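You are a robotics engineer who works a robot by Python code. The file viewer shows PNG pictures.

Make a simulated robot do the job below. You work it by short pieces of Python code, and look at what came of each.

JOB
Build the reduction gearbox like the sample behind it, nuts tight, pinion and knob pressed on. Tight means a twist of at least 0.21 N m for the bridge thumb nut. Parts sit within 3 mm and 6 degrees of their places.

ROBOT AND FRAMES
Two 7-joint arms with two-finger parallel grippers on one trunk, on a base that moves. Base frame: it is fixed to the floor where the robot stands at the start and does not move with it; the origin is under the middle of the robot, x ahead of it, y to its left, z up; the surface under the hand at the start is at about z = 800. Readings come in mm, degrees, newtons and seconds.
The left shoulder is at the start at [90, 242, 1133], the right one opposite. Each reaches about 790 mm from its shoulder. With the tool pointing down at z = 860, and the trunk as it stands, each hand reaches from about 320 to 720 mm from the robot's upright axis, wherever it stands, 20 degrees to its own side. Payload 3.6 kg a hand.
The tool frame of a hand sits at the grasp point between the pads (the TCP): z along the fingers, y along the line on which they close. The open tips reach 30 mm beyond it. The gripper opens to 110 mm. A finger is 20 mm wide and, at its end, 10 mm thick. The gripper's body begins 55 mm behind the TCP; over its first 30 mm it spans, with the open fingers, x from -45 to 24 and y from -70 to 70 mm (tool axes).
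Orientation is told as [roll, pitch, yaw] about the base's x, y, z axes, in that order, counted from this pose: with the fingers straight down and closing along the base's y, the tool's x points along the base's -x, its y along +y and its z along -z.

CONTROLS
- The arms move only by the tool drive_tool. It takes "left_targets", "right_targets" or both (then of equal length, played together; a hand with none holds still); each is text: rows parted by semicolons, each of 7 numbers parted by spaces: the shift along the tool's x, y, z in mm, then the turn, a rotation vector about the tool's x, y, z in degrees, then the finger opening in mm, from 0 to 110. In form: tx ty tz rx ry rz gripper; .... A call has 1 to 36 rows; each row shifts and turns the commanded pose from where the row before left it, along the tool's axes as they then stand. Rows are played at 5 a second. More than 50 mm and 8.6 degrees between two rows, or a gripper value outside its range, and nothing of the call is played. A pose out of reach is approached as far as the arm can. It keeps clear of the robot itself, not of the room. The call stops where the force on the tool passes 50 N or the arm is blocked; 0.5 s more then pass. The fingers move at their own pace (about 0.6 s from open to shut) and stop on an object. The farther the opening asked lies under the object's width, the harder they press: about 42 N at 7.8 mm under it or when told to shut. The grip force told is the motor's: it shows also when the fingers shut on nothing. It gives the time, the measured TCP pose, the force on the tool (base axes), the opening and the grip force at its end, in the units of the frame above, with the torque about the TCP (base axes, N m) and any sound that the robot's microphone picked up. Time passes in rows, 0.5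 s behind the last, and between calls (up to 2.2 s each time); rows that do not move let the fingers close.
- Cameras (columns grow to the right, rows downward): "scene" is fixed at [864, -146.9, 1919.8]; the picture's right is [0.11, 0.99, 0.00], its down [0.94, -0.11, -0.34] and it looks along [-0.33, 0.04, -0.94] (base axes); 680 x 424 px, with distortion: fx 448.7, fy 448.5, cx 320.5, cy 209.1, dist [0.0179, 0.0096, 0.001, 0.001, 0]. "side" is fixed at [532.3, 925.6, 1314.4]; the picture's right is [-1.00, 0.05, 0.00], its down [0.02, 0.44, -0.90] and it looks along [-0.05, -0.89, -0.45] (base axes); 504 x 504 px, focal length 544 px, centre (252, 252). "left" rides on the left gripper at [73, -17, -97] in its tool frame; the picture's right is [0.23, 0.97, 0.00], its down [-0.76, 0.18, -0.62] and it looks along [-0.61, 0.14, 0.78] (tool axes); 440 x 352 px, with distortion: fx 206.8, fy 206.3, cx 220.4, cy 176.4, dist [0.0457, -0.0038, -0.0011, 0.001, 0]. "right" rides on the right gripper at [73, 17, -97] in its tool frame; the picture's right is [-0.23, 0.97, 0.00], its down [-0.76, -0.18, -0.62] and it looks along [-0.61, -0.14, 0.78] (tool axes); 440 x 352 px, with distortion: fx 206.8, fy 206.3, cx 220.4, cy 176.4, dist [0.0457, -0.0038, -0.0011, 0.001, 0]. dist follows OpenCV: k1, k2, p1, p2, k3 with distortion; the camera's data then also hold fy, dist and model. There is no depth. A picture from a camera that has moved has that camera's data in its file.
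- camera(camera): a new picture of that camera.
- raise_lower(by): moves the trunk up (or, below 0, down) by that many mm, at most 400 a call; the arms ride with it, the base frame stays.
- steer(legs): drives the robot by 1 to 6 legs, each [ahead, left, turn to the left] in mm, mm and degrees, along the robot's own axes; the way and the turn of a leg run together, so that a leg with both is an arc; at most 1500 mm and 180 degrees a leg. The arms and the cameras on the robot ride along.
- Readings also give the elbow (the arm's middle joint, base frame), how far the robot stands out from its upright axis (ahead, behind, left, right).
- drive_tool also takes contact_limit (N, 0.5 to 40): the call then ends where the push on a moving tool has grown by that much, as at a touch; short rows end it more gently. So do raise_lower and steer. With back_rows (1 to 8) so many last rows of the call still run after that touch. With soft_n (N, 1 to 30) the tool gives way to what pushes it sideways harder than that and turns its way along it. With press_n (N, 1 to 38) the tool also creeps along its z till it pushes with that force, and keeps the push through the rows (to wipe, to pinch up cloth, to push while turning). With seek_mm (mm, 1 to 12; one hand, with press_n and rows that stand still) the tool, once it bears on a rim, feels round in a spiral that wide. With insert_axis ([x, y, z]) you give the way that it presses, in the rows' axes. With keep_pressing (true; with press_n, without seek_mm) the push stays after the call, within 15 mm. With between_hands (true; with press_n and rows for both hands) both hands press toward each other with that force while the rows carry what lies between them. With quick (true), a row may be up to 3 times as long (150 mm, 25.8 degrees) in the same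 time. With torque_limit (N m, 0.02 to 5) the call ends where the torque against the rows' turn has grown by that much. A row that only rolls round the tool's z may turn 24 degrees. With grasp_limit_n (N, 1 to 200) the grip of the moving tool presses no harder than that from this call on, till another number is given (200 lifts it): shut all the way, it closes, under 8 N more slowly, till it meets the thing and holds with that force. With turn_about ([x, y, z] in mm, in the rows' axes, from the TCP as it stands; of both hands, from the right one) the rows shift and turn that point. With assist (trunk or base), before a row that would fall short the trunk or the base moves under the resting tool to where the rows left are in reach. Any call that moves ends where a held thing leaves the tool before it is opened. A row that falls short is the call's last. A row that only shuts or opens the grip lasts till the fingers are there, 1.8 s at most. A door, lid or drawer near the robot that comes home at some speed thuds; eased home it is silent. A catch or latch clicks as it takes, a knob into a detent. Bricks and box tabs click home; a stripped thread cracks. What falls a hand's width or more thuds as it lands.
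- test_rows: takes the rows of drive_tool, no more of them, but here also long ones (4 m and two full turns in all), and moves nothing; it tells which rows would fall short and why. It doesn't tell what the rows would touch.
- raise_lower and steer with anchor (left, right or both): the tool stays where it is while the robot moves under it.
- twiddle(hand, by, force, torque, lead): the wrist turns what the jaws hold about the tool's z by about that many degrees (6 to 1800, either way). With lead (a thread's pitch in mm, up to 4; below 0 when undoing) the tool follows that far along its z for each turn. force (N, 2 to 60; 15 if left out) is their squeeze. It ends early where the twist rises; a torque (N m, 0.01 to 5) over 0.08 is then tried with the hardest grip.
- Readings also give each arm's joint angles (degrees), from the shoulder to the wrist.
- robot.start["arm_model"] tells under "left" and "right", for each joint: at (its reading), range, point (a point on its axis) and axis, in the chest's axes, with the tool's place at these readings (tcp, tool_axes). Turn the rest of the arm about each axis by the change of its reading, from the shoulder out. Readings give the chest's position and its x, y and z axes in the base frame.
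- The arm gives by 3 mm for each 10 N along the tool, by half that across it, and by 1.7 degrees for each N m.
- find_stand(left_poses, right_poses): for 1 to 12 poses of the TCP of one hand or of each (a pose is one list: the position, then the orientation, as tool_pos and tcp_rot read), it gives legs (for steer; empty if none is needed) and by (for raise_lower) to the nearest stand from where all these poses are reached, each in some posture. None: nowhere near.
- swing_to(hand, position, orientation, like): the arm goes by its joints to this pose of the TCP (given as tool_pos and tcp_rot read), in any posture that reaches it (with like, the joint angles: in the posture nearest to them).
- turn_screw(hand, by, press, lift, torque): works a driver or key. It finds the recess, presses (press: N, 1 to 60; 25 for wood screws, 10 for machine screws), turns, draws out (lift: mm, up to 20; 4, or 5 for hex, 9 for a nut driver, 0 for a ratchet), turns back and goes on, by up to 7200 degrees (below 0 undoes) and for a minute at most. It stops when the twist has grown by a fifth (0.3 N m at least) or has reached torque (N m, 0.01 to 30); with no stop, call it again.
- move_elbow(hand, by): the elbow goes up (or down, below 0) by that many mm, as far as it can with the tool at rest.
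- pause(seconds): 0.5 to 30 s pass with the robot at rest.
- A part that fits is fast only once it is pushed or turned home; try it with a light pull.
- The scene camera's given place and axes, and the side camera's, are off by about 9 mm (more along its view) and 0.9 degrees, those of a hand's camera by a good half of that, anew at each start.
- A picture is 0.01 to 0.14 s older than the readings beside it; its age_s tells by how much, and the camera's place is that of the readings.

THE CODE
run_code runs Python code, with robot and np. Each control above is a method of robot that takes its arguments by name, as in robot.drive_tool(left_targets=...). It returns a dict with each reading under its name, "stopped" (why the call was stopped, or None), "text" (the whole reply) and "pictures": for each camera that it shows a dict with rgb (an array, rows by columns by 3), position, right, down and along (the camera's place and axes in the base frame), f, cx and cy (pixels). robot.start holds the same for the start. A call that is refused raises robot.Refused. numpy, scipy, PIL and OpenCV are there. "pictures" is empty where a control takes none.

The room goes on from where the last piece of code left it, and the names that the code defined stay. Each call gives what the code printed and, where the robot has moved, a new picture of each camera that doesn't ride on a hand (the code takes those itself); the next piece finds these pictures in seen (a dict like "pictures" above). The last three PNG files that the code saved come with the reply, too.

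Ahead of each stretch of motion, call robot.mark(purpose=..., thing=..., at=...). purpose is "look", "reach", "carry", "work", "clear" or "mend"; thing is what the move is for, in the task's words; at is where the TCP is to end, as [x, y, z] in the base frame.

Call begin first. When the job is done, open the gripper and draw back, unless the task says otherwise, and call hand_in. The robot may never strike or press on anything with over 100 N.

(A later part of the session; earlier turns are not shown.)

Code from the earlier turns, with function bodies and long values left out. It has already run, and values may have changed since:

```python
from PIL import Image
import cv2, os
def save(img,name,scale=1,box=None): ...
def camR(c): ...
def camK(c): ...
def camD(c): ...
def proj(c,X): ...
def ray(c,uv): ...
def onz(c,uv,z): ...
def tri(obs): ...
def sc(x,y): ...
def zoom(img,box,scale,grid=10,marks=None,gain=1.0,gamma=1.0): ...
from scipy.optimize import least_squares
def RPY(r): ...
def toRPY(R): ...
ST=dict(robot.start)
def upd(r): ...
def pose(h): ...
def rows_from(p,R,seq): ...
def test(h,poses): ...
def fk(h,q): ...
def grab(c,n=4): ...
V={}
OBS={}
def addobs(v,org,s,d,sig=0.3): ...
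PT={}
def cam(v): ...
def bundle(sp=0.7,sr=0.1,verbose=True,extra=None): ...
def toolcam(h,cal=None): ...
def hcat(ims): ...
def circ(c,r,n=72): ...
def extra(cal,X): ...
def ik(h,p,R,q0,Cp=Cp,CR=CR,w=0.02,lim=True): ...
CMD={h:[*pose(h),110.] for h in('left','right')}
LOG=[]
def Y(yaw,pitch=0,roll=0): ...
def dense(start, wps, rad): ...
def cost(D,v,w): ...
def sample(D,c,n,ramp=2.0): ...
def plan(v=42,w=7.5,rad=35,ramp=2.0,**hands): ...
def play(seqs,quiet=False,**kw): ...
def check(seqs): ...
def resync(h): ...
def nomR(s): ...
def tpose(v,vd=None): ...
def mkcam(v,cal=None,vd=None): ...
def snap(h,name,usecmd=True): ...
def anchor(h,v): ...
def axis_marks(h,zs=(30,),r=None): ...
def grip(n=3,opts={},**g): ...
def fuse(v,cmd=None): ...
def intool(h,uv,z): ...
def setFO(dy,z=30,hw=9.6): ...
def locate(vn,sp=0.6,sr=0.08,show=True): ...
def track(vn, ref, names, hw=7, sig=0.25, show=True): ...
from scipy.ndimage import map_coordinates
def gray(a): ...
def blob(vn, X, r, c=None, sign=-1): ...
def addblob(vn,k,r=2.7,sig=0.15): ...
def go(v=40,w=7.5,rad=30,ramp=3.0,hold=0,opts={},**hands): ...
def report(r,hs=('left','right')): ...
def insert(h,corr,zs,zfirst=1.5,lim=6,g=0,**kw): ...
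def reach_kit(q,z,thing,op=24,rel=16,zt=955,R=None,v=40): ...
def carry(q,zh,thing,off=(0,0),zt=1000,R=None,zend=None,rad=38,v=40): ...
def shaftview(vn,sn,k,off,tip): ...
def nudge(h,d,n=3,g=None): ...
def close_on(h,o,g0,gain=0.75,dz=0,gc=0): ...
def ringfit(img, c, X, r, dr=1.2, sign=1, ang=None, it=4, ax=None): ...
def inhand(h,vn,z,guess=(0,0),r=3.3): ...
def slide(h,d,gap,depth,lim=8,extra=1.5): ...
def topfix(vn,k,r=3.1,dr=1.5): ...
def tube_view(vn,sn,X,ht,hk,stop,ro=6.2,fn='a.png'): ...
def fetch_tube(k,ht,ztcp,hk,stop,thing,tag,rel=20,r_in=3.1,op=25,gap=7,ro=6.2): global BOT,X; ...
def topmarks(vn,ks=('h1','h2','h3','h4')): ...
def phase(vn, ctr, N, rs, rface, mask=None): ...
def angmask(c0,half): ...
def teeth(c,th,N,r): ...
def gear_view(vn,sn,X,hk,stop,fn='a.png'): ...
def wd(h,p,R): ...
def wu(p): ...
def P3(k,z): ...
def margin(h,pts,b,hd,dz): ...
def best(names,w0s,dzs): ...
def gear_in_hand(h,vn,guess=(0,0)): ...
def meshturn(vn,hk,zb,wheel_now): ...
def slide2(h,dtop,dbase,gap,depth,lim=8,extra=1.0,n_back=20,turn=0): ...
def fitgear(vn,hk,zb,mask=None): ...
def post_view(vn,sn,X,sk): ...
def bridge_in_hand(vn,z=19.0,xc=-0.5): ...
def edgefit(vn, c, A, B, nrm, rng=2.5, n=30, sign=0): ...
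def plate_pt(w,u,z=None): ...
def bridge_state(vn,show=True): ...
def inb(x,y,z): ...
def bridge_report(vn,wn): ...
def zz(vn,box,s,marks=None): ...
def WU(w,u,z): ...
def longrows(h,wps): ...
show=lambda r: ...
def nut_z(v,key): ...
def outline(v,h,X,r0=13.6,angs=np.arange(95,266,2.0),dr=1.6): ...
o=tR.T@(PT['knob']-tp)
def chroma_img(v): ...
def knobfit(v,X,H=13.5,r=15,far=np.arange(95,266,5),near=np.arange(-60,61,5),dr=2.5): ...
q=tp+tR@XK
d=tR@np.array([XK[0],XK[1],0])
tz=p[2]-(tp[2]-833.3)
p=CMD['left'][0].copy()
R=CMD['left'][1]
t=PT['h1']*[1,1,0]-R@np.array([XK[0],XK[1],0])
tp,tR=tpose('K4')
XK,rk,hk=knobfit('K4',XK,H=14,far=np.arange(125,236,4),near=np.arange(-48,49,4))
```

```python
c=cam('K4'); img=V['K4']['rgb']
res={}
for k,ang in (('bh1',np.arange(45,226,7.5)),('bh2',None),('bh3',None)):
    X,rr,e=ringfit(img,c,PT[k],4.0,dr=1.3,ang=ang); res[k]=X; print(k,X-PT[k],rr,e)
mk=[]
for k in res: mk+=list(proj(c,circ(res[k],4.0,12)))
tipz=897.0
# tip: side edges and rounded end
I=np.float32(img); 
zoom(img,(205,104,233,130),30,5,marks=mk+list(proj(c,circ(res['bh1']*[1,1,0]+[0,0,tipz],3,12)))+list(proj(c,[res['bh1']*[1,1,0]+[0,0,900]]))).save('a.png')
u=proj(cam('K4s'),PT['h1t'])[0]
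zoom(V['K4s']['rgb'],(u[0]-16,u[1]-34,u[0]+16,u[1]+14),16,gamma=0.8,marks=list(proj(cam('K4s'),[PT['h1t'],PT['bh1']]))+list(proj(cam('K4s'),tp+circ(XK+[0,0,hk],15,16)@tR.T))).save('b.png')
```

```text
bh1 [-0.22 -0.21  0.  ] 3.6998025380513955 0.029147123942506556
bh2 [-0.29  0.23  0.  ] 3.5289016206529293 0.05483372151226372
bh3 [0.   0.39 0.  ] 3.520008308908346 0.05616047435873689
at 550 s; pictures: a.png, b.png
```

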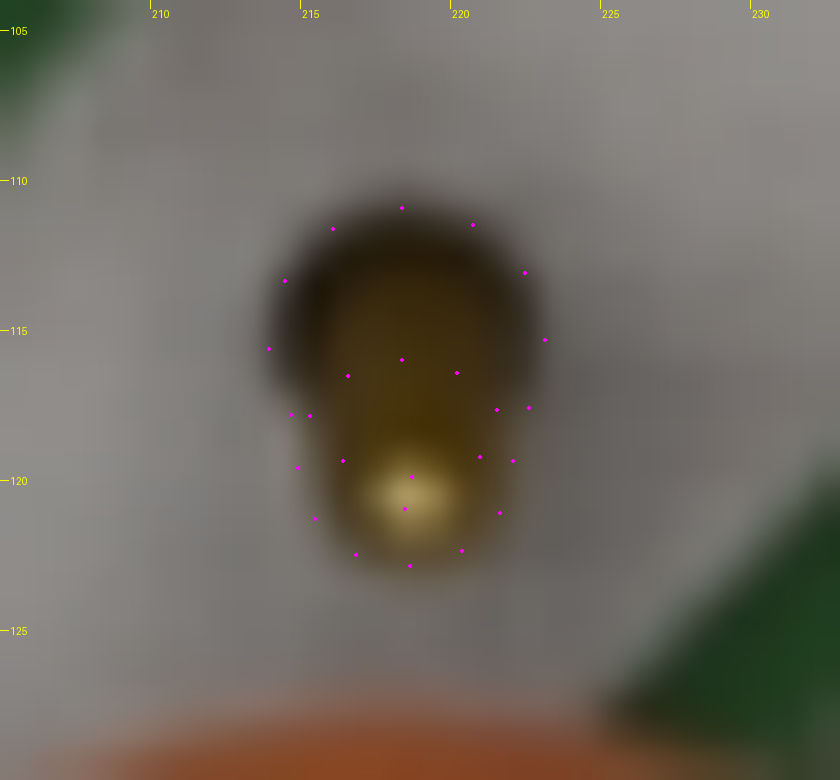

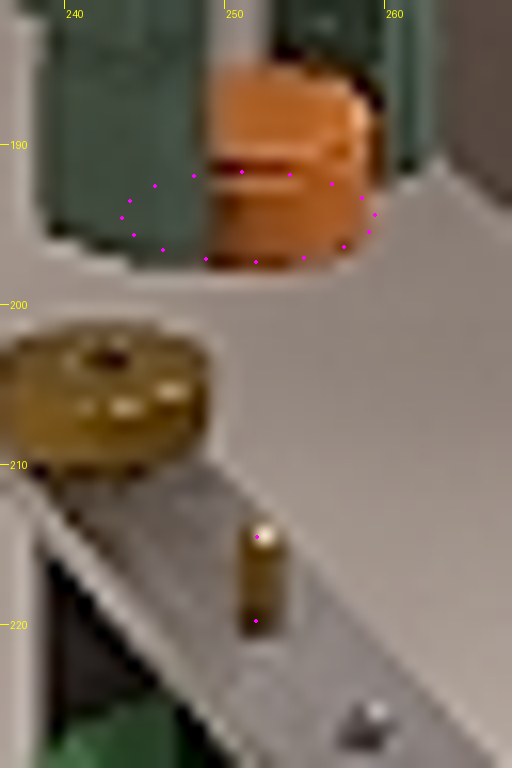

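```python
for k in res: PT[k]=res[k]
PT['h1t']=res['bh1']*[1,1,0]+[0,0,900]
XK=np.array([0.9,0.07,19.6]); KB=XK+[0,0,14.1]
o=tR.T@(PT['h1t']-tp)-KB; print(o)
p=CMD['left'][0].copy(); d=tR@o; d[2]+=3.5; d[:2]*=0.85; print(d)
r=go(left=[(p+[d[0],d[1],d[2]*0.5],None,None),(p+d,None,None)],rad=8,v=14,hold=2)
snap('left','K5',usecmd=False); snap('side','K5s'); tp,tR=tpose('K5'); print(tp,toRPY(tR))
def bridge_fix(v,keys=('bh2','bh3')):
    for k in keys:
        u=proj(cam(v),PT[k])[0]
        if not(8<u[0]<432 and 8<u[1]<344): continue
        X,rr,e=min((ringfit(V[v]['rgb'],cam(v),PT[k]+[dx,dy,0],3.6,dr=1.3) for dx,dy in((0,0),(1,0),(-1,0),(0,1),(0,-1))),key=lambda t:t[2]); print(k,X-PT[k],rr,e)
        OBS.setdefault(v,{})[k]=(*proj(cam(v),X)[0],0.15)
    return locate(v)
tp,tR=bridge_fix('K5')
o=tR.T@(PT['h1t']-tp)-KB; print('tip - knob bottom',o)
def knob_view(v,s):
    tp,tR=tpose(v); u=proj(cam(s),PT['h1t'])[0]
    a=zoom(V[v]['rgb'],(160,30,330,190),5,20,marks=list(proj(toolcam('left'),circ(KB,14.5,16)))+list(proj(cam(v),[PT[k] for k in('h1t','bh1','bh2','bh3','bh4')])))
    b=zoom(V[s]['rgb'],(u[0]-16,u[1]-26,u[0]+16,u[1]+20),16,gamma=0.8,marks=list(proj(cam(s),[PT['h1t'],PT['bh1']]))+list(proj(cam(s),tp+circ(KB,15,16)@tR.T)))
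    hcat([a,b]).save('a.png')
knob_view('K5','K5s')
```

```text
[ 1.48 -0.58 40.37]
[ -1.2    0.65 -36.87]
t 551.9 stopped: None
left pos [476.4, -45.2, 934.3] rot [0.2, 0.1, -45.2] err [ 1.11  0.92 -0.83] F [0.1, -1.3, -0.1] T [-0.01, 0.01, 0.0] open 28.7 grip 42.2
[476.16 -45.35 934.31] [  0.16   0.06 -45.13]
bh2 [ 0.17 -0.17  0.  ] 3.6554211980079514 0.057038960005560246
bh3 [ 0.34 -0.37  0.  ] 3.6423177191574743 0.05523286468661701
K5 vd [-0.42  0.24  0.55  0.01  0.01  0.03] res [[-0.0, 0.1], [0.0, -0.1]] 
  pose [475.74 -45.11 934.86] [  0.16   0.06 -45.1 ] sd [0.15 0.1  0.35]
tip - knob bottom [-1.86 -1.13  1.16]
at 552 s; pictures: scene, side, a.png
```

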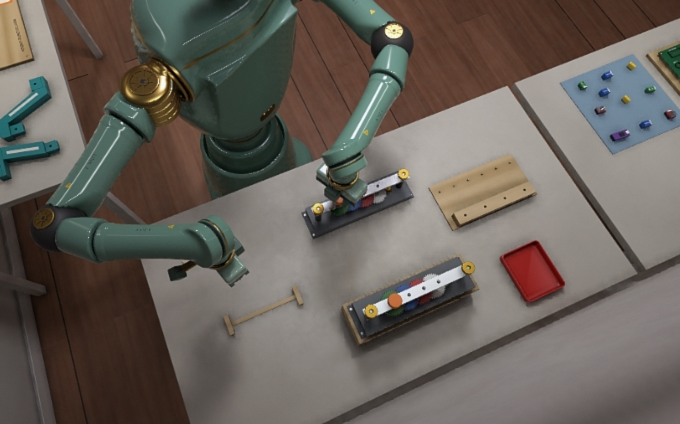

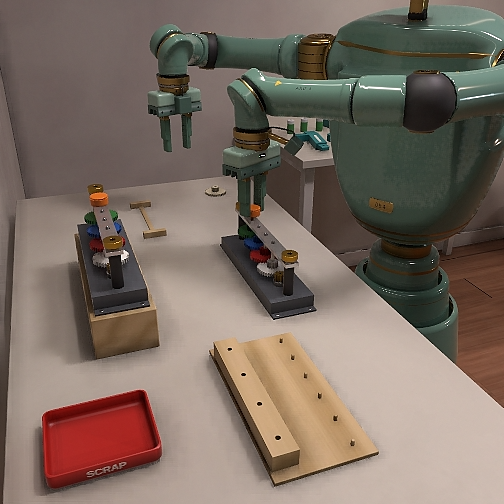

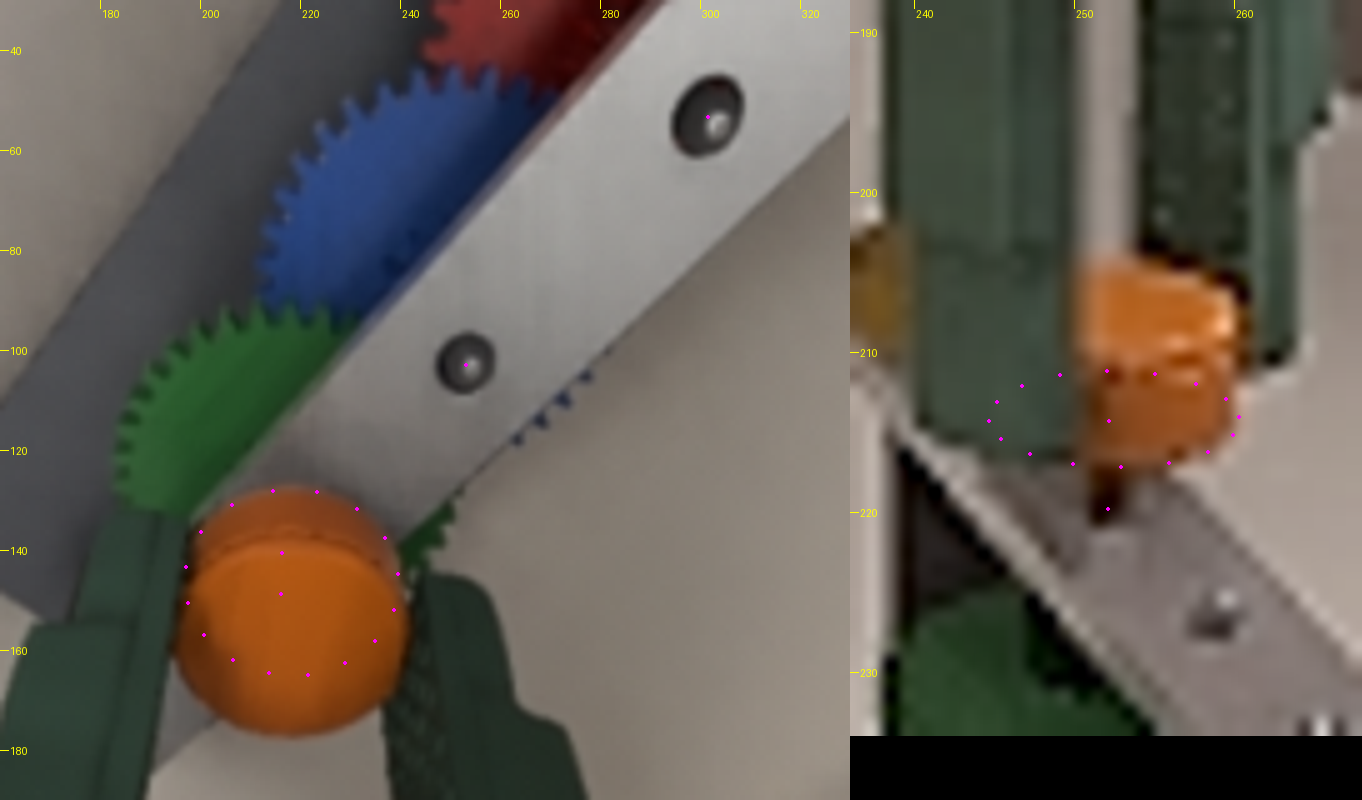

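```python
d=tR@np.array([o[0],o[1],0])*0.9; print(d)
robot.mark(purpose='carry',thing='knob',at=[tp[0]+d[0],tp[1]+d[1],925])
zc0=CMD['left'][0][2]; zt0=tp[2]
r=insert('left',d[:2],[0.2,0.8,2,3.4,4.8,6.2,7.6,9,10.4],lim=5)
snap('left','K6',usecmd=False); snap('side','K6s')
tp,tR=bridge_fix('K6')
o=tR.T@(PT['h1t']-tp)-KB; print('tip - knob bottom',o)
knobfit('K6',XK,H=14,far=np.arange(125,236,4),near=np.arange(-48,49,4))
knob_view('K6','K6s')
```

```text
[ 0.46 -1.9  -0.  ]
t 554.2 stopped: None
left pos [476.1, -47.6, 924.7] rot [0.2, 0.1, -45.2] err [ 0.35  0.41 -0.03] F [-0.3, -0.5, 0.6] T [-0.04, 0.01, 0.01] open 28.7 grip 42.0
bh2 [ 0.13 -0.08  0.  ] 3.6727729419688115 0.049806452025267886
bh3 [ 0.28 -0.26  0.  ] 3.666122374831666 0.0834096815368875
K6 vd [-0.37  0.13  0.51  0.    0.    0.03] res [[-0.0, 0.1], [-0.0, -0.1]] 
  pose [475.8  -48.11 924.9 ] [  0.2    0.09 -45.12] sd [0.15 0.09 0.31]
tip - knob bottom [ 0.31  0.96 -8.8 ]
knob [ 0.98 -0.11 14.5  14.  ] rms 0.09
at 554 s; pictures: scene, side, a.png
```

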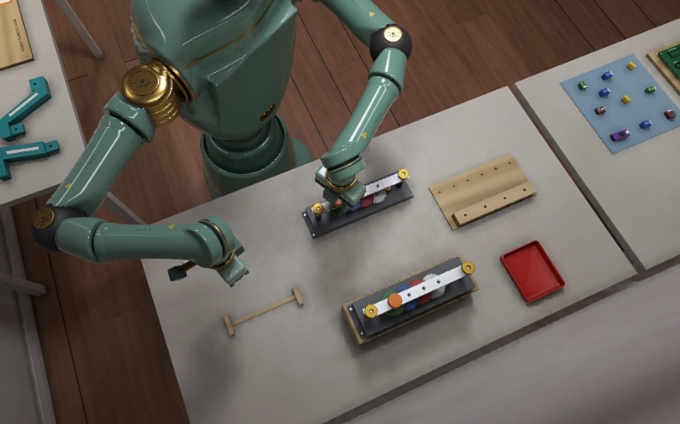

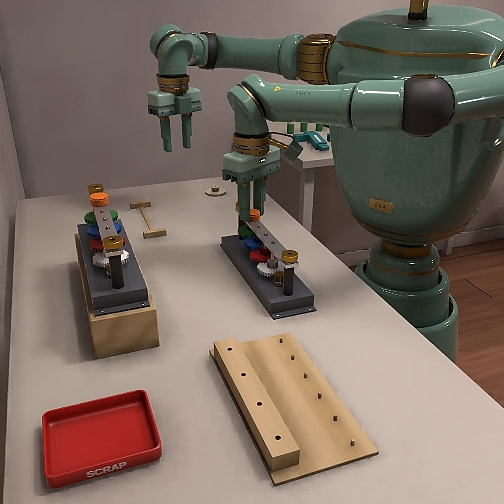

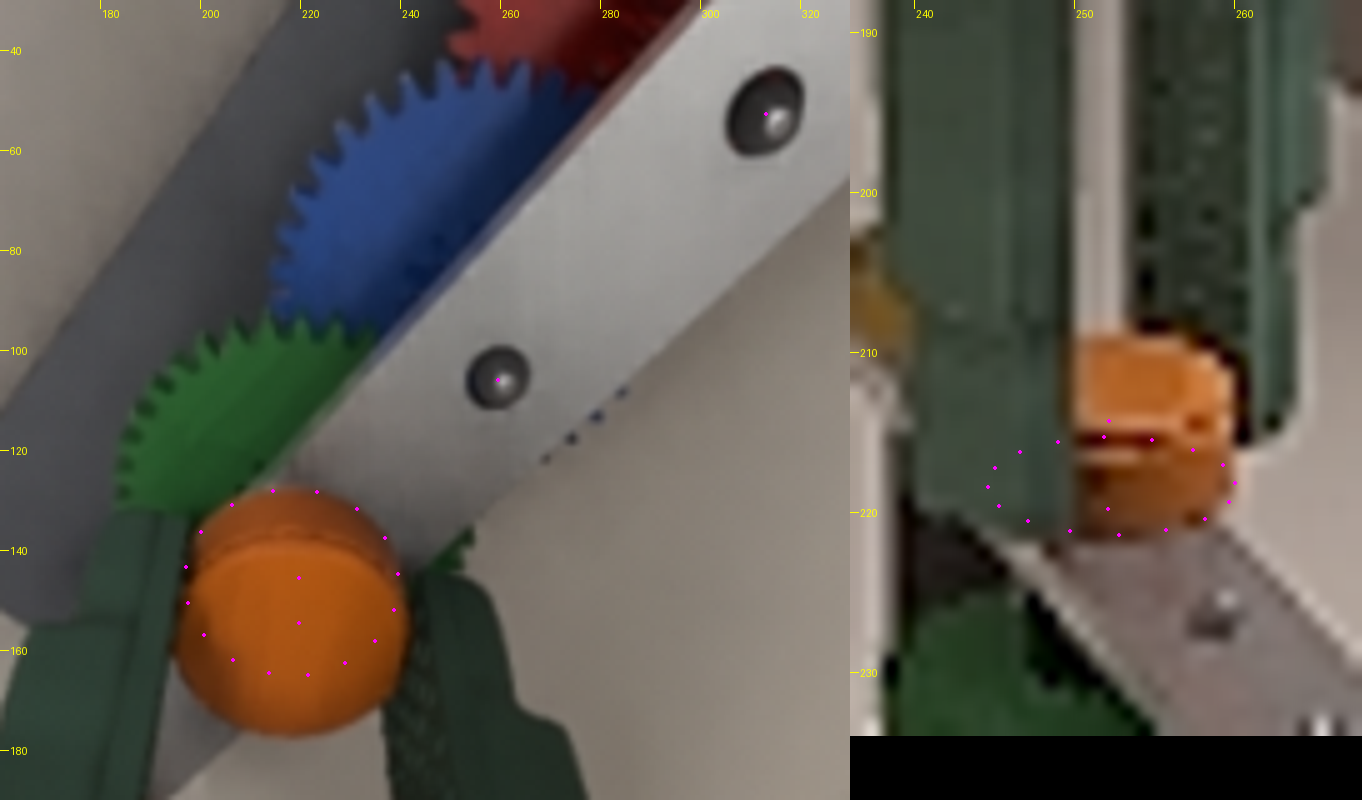

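```python
print([(r_['t'],r_['stopped'],r_['left_wrist_force'],[ (k,v) for k,v in r_.items() if 'snap' in str(v)]) for c_,r_ in LOG if 'snap' in str(r_)])
robot.mark(purpose='work',thing='knob',at=[475.9,-47.5,922.5])
rows='0.1 0.3 0 0 0 0 0;'+';'.join(['0 0 0 0 0 0 0']*7)
r=upd(robot.drive_tool(left_targets=rows,press_n=18))
showl=lambda r:print('\n'.join(l for l in r['text'].split('\n') if not l.startswith(('right','chest','trunk','stands','robot'))))
showl(r)
snap('left','K7',usecmd=False); snap('side','K7s')
tp,tR=bridge_fix('K7')
o=tR.T@(PT['h1t']-tp)-KB; print('tip - knob bottom',o)
knobfit('K7',XK,H=14,far=np.arange(125,236,4),near=np.arange(-48,49,4))
knob_view('K7','K7s')
```

```text
[(27.4, None, [1.3, 0.6, 2.7], [('text', "t: 27.4\nleft_tool_pos: [433.9, 92.0, 863.5]\nleft_tcp_rot: [0.2, -0.1, -45.0]\nleft_wrist_force: [1.3, 0.6, 2.7]\nleft_torque: [0.04, -0.01, 0.01]\nleft_opening: 15.8\nleft_grasp_force: 41.8\nleft_joint angles: [92.8, 30.0, -94.7, 112.6, 111.2, -102.0, 70.1]\nleft_elbow: [372.1, 372.3, 1085.3]\nright_tool_pos: [468.2, -299.9, 977.0]\nright_tcp_rot: [0.0, 0.0, -39.7]\nright_wrist_force: [0.1, -0.9, 0.1]\nright_torque: [0.02, -0.03, 0.02]\nright_opening: 49.6\nright_grasp_force: 0.1\nright_joint angles: [117.6, 61.2, -103.7, 112.3, -116.3, 106.2, -123.8]\nright_elbow: [263.7, -503.4, 1174.8]\nleft joints allow a turn about the tool's z of: [270.0, -110.0]\ntrunk travel left (down, up): [-250.0, 513.0]\nrobot x, y, heading: [-0.2, -2.3, 0.1]\nstands out: [522.0, 277.0, 433.0, 572.0]\nchest position: [71.7, -0.5, 1135.1]\nchest axes: [[0.9803, 0.0, -0.1975], [0.0, 1.0, 0.0001], [0.1975, -0.0001, 0.9803]]\nheard: snap"), ('heard', 'snap')])]
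t: 555.9
left_tool_pos: [478.0, -48.1, 921.9]
left_tcp_rot: [0.4, 0.2, -45.2]
left_wrist_force: [-1.1, 1.0, 17.8]
left_mean force: [-0.6, 0.63, 18.02]
left_torque: [0.09, 0.07, 0.02]
left_opening: 28.7
left_grasp_force: 42.4
left_joint angles: [100.7, -6.5, -94.3, 71.7, 123.2, -103.8, 21.7]
left_elbow: [222.7, 89.0, 1132.8]
left joints allow a turn about the tool's z of: [220.0, -180.0]
heard: snap
bh2 [ 0.1  -0.74  0.  ] 3.6482808335042747 0.0638242081944767
bh3 [ 0.24 -1.1   0.  ] 3.6634542299206636 0.08164338303525266
K7 vd [-0.52  0.81  0.95  0.02  0.01  0.01] res [[-0.1, 0.1], [0.1, -0.1]] 
  pose [476.32 -48.03 922.87] [  0.37   0.18 -45.09] sd [0.15 0.09 0.31]
tip - knob bottom [  0.58   0.48 -10.82]
knob [ 0.97 -0.13 14.51 13.92] rms 0.10
at 556 s; pictures: scene, side, a.png
```

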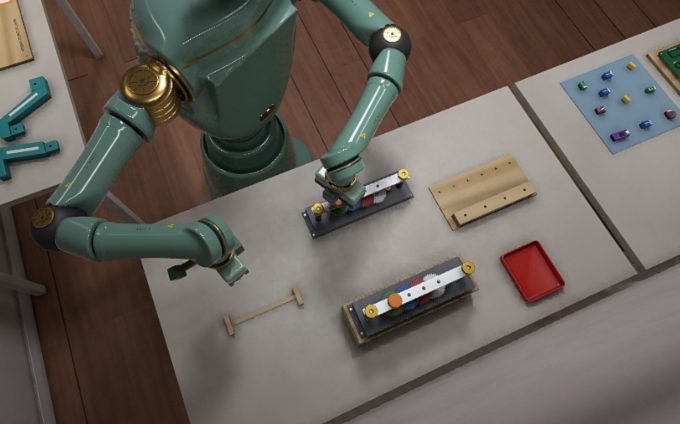

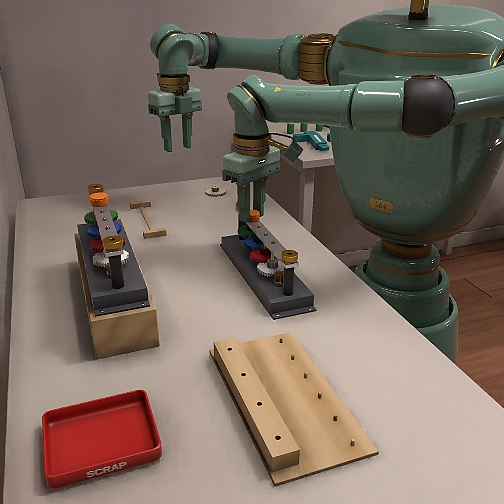

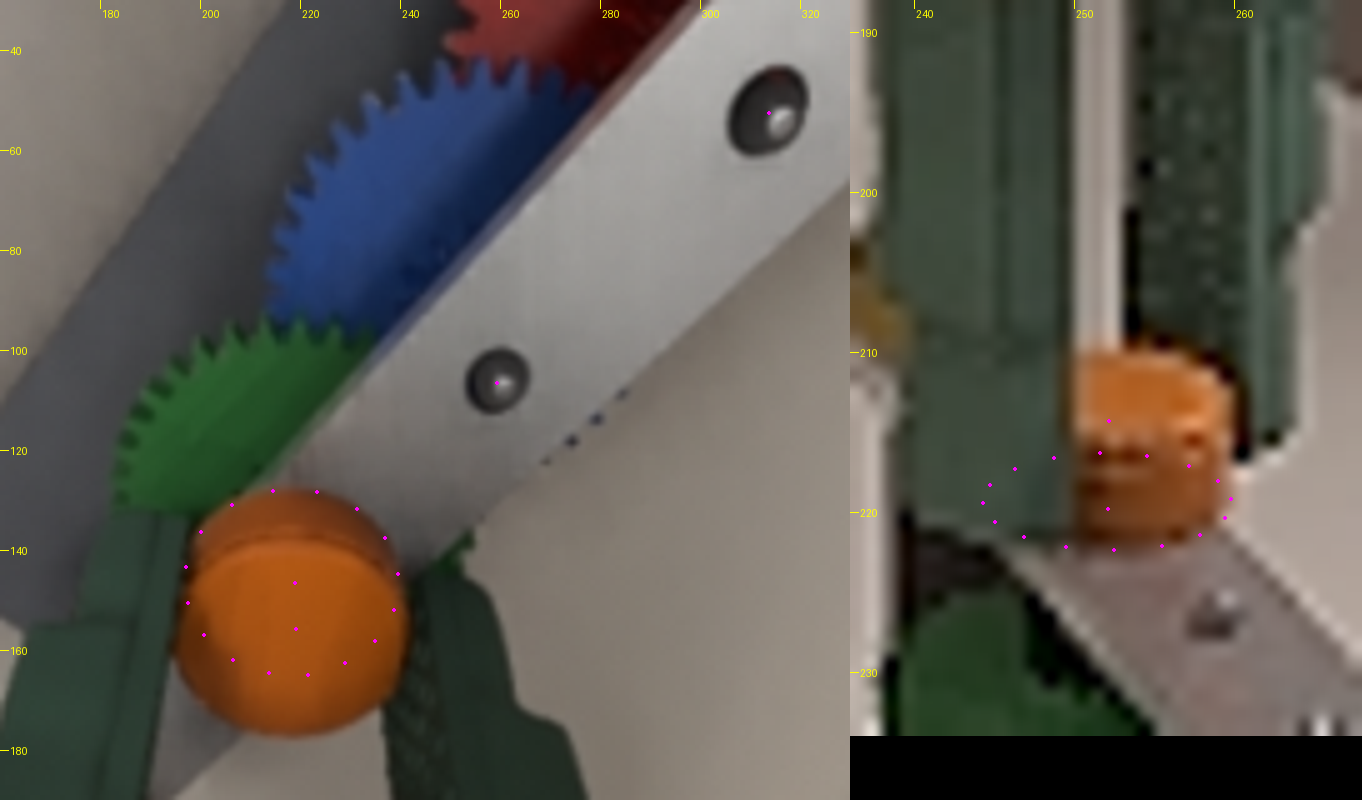

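```python
r=upd(robot.pause(seconds=0.5)); showl(r)
```

```text
t: 556.4
left_tool_pos: [478.1, -48.1, 921.9]
left_tcp_rot: [0.4, 0.1, -45.1]
left_wrist_force: [-0.5, 1.0, 18.1]
left_mean force: [-0.24, 1.01, 18.22]
left_torque: [0.12, 0.08, 0.0]
left_opening: 28.7
left_grasp_force: 42.0
left_joint angles: [100.8, -6.5, -94.3, 71.7, 123.2, -103.8, 21.8]
left_elbow: [222.7, 89.0, 1132.8]
at 556 s; pictures: scene, side
```

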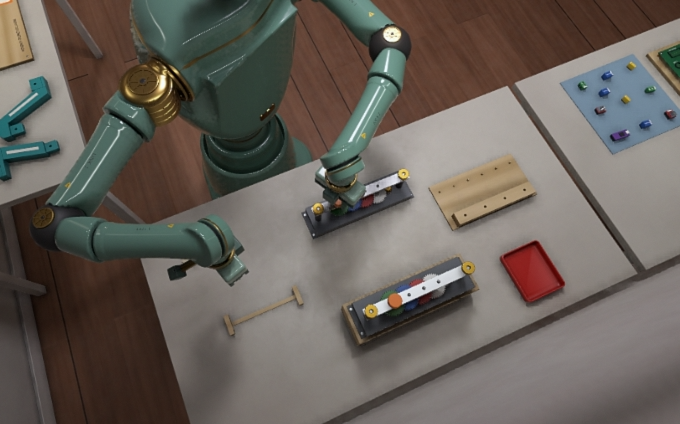

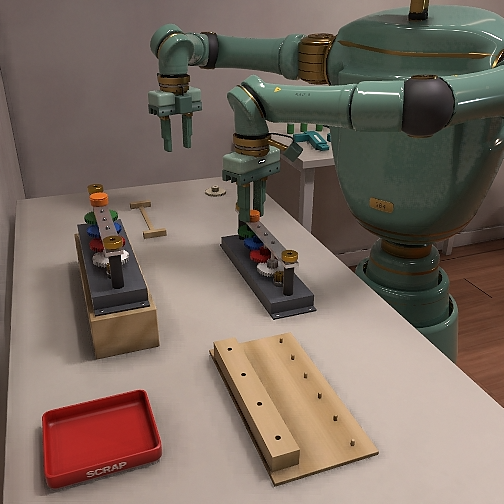

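```python
robot.mark(purpose='clear',thing='knob',at=[325,120,990])
r=upd(robot.drive_tool(left_targets='0 0 -2.6 0 0 0 0;0 0 -1.9 0 0 0 0;0 0 0 0 0 0 42;0 0 0 0 0 0 42')); showl(r)
CMD['left']=[pose('left')[0].copy(),pose('left')[1],42.0]
if ST['left_opening']>36:
    p=CMD['left'][0].copy()
    r=go(left=[([p[0],p[1],985],None,None),([325,120,992],None,None)],rad=35,v=38,hold=1)
snap('scene','F1c'); snap('side','F1s'); snap('left','F1l',usecmd=False); snap('right','F1r',usecmd=False)
zoom(V['F1c']['rgb'],(290,150,500,355),5,20,gamma=0.8).save('a.png')
hcat([zoom(V['F1s']['rgb'],(65,175,175,325),6,20,gamma=0.7),zoom(V['F1s']['rgb'],(212,180,322,330),6,20,gamma=0.7)]).save('b.png')
zoom(V['F1l']['rgb'],(0,0,440,352),2.5,20).save('c.png')
```

```text
t: 557.6
left_tool_pos: [475.9, -47.2, 918.8]
left_tcp_rot: [0.1, 0.1, -45.3]
left_wrist_force: [0.3, 0.1, -0.5]
left_mean force: [0.19, 0.09, 0.26]
left_torque: [0.02, 0.0, 0.01]
left_opening: 42.0
left_grasp_force: 0.1
left_joint angles: [100.4, -6.3, -94.4, 71.9, 123.1, -103.6, 21.6]
left_elbow: [223.0, 89.5, 1130.6]
left joints allow a turn about the tool's z of: [220.0, -180.0]
t 560.0 stopped: None
left pos [324.8, 119.9, 992.7] rot [0.1, 0.0, -45.2] err [-0.2 -0.1  0.7] F [-0.2, 0.9, 0.5] T [0.01, -0.02, -0.03] open 42.0 grip 0.2
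at 560 s; pictures: scene, side, a.png, b.png, c.png
```

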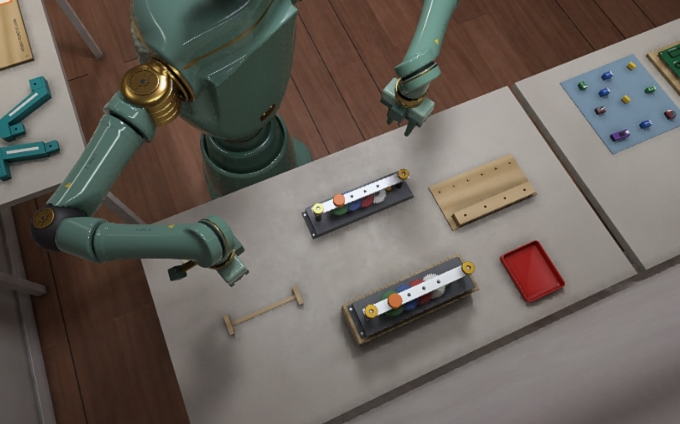

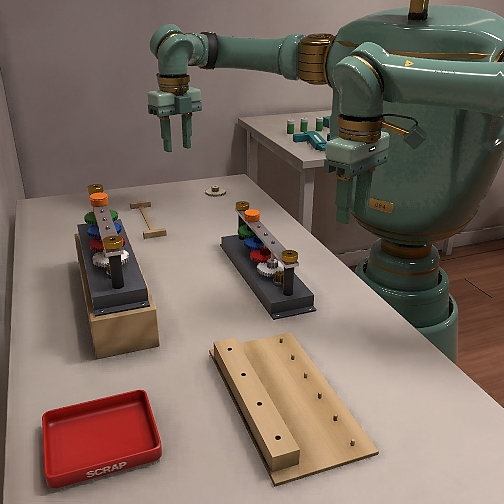

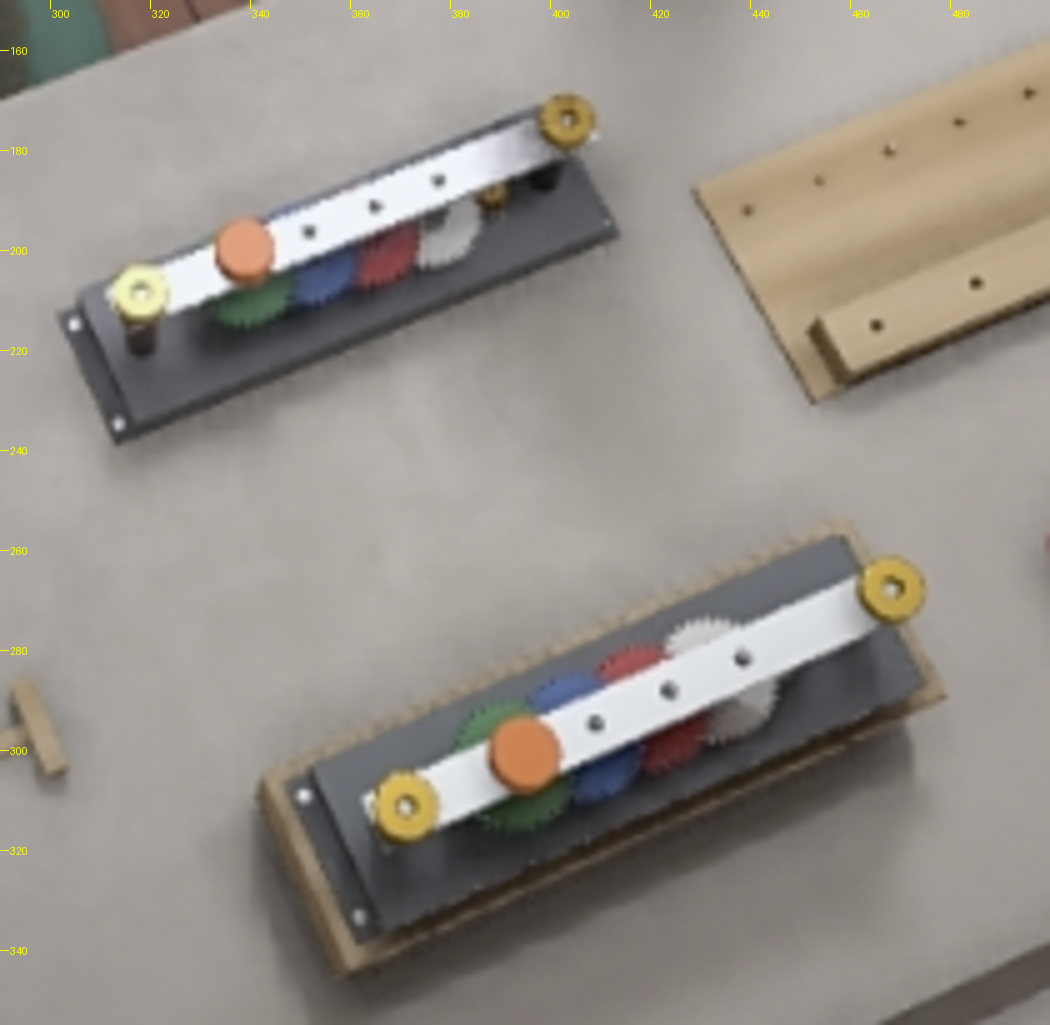

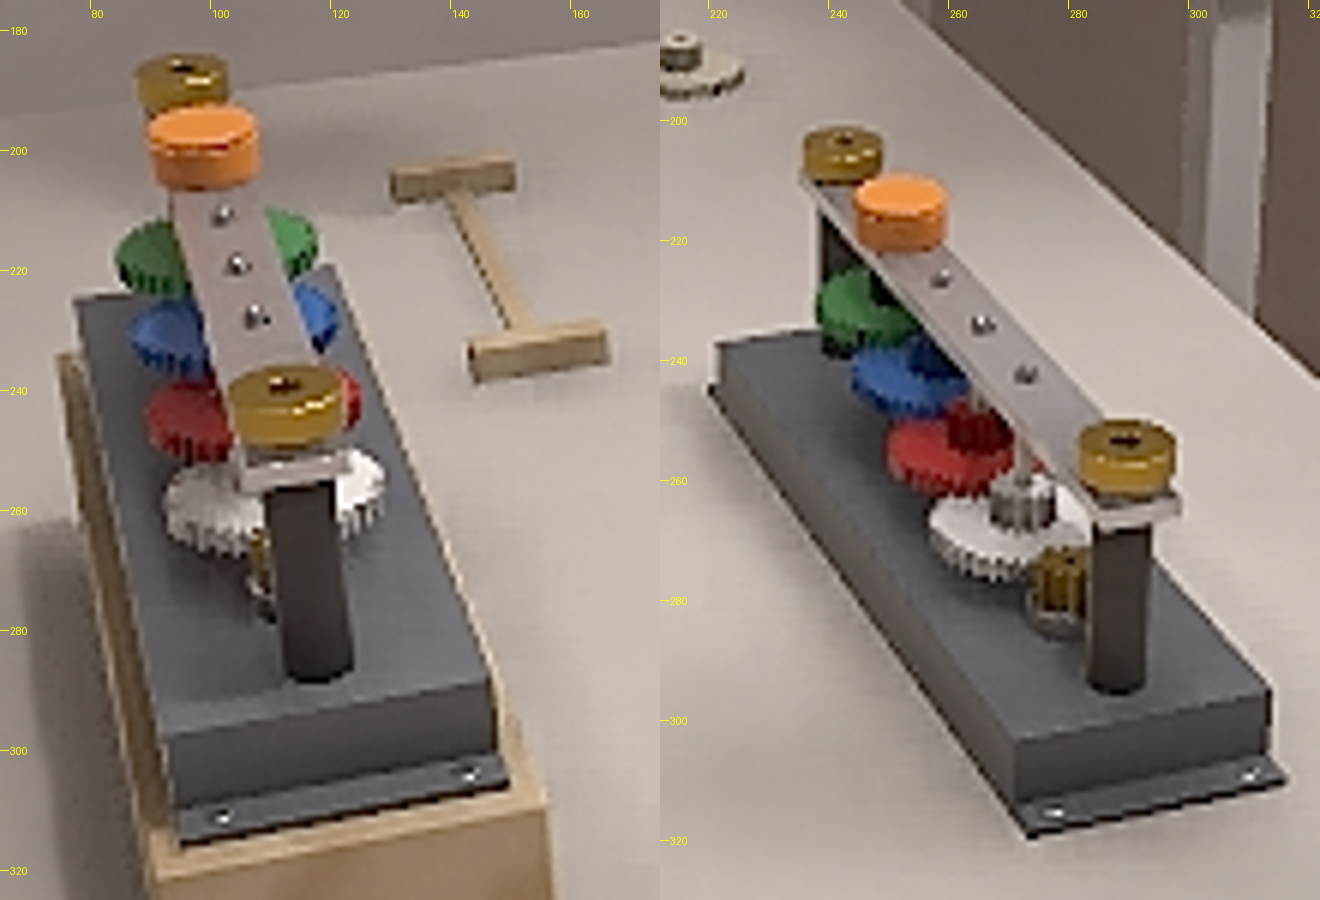

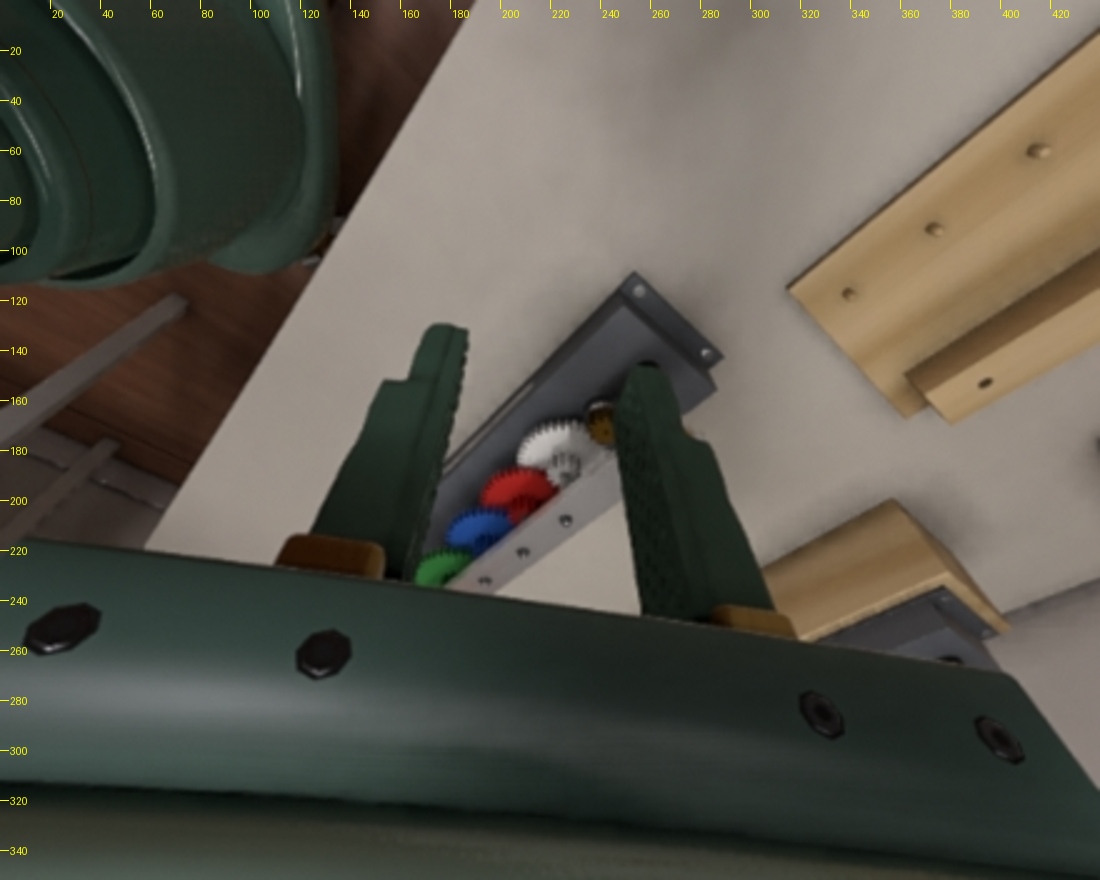

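```python
c=cam('F1s'); sh=np.array([PT['stud1'][0]-PT['Snut1'][0],PT['stud1'][1]-PT['Snut1'][1],-70.0])
print('shift',sh,'sample plate offset check',PT['Ss2']+sh-PT['h2'],PT['Sknob']+sh-PT['h1'],PT['Snut0']+sh-PT['stud0'])
ims=[]
for k,rad in(('Sknob',15),('Snut0',13.7),('Snut1',13.7)):
    row=[]
    for X in(PT[k],PT[k]+sh):
        u=proj(c,X)[0]
        row.append(np.array(zoom(V['F1s']['rgb'],(round(u[0])-14,round(u[1])-9,round(u[0])+14,round(u[1])+16),15,0,gamma=0.8,marks=list(proj(c,circ(X,rad,20)))+[u])))
    ims.append(np.vstack(row))
Image.fromarray(np.hstack(ims)).save('a.png')
Image.fromarray(np.hstack([np.uint8(V['scene0']['rgb']),np.uint8(V['F1c']['rgb'])])).save('b.png')
```

```text
shift [-267.35  -81.33  -70.  ] sample plate offset check [-0.39  0.15 65.28] [-0.03  0.87 77.14] [-0.13  0.59  4.44]
at 560 s; pictures: a.png, b.png
```

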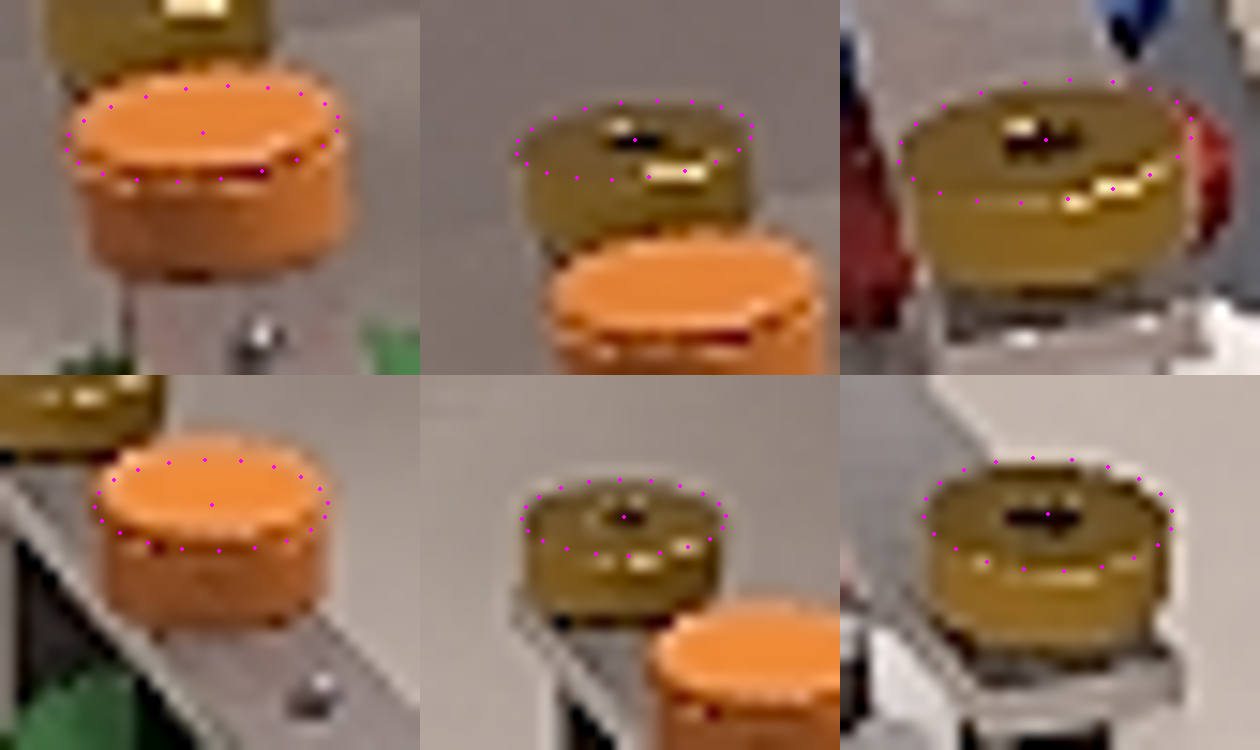

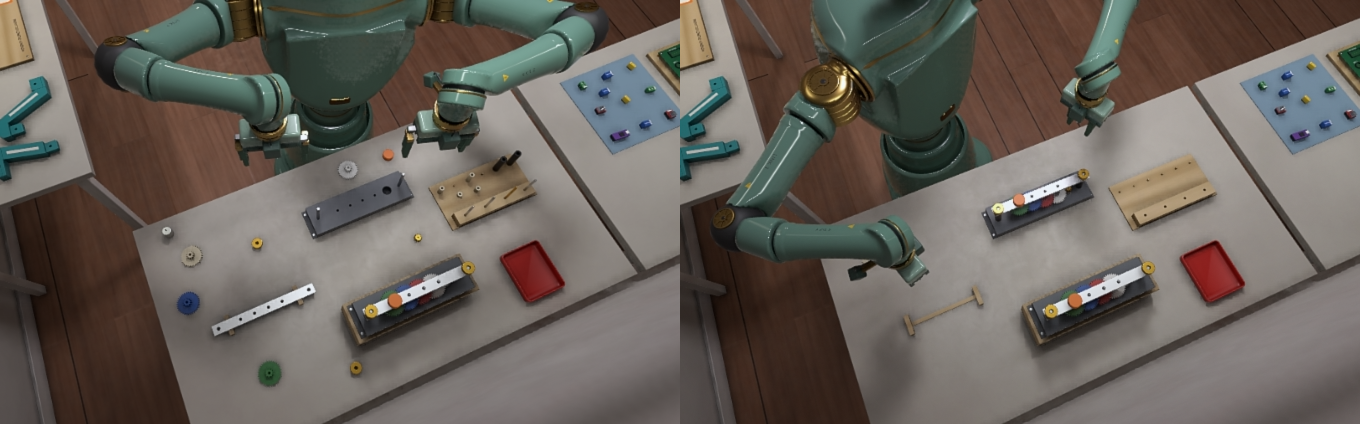

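Request:
hand_in()

```text
Handed in.
```

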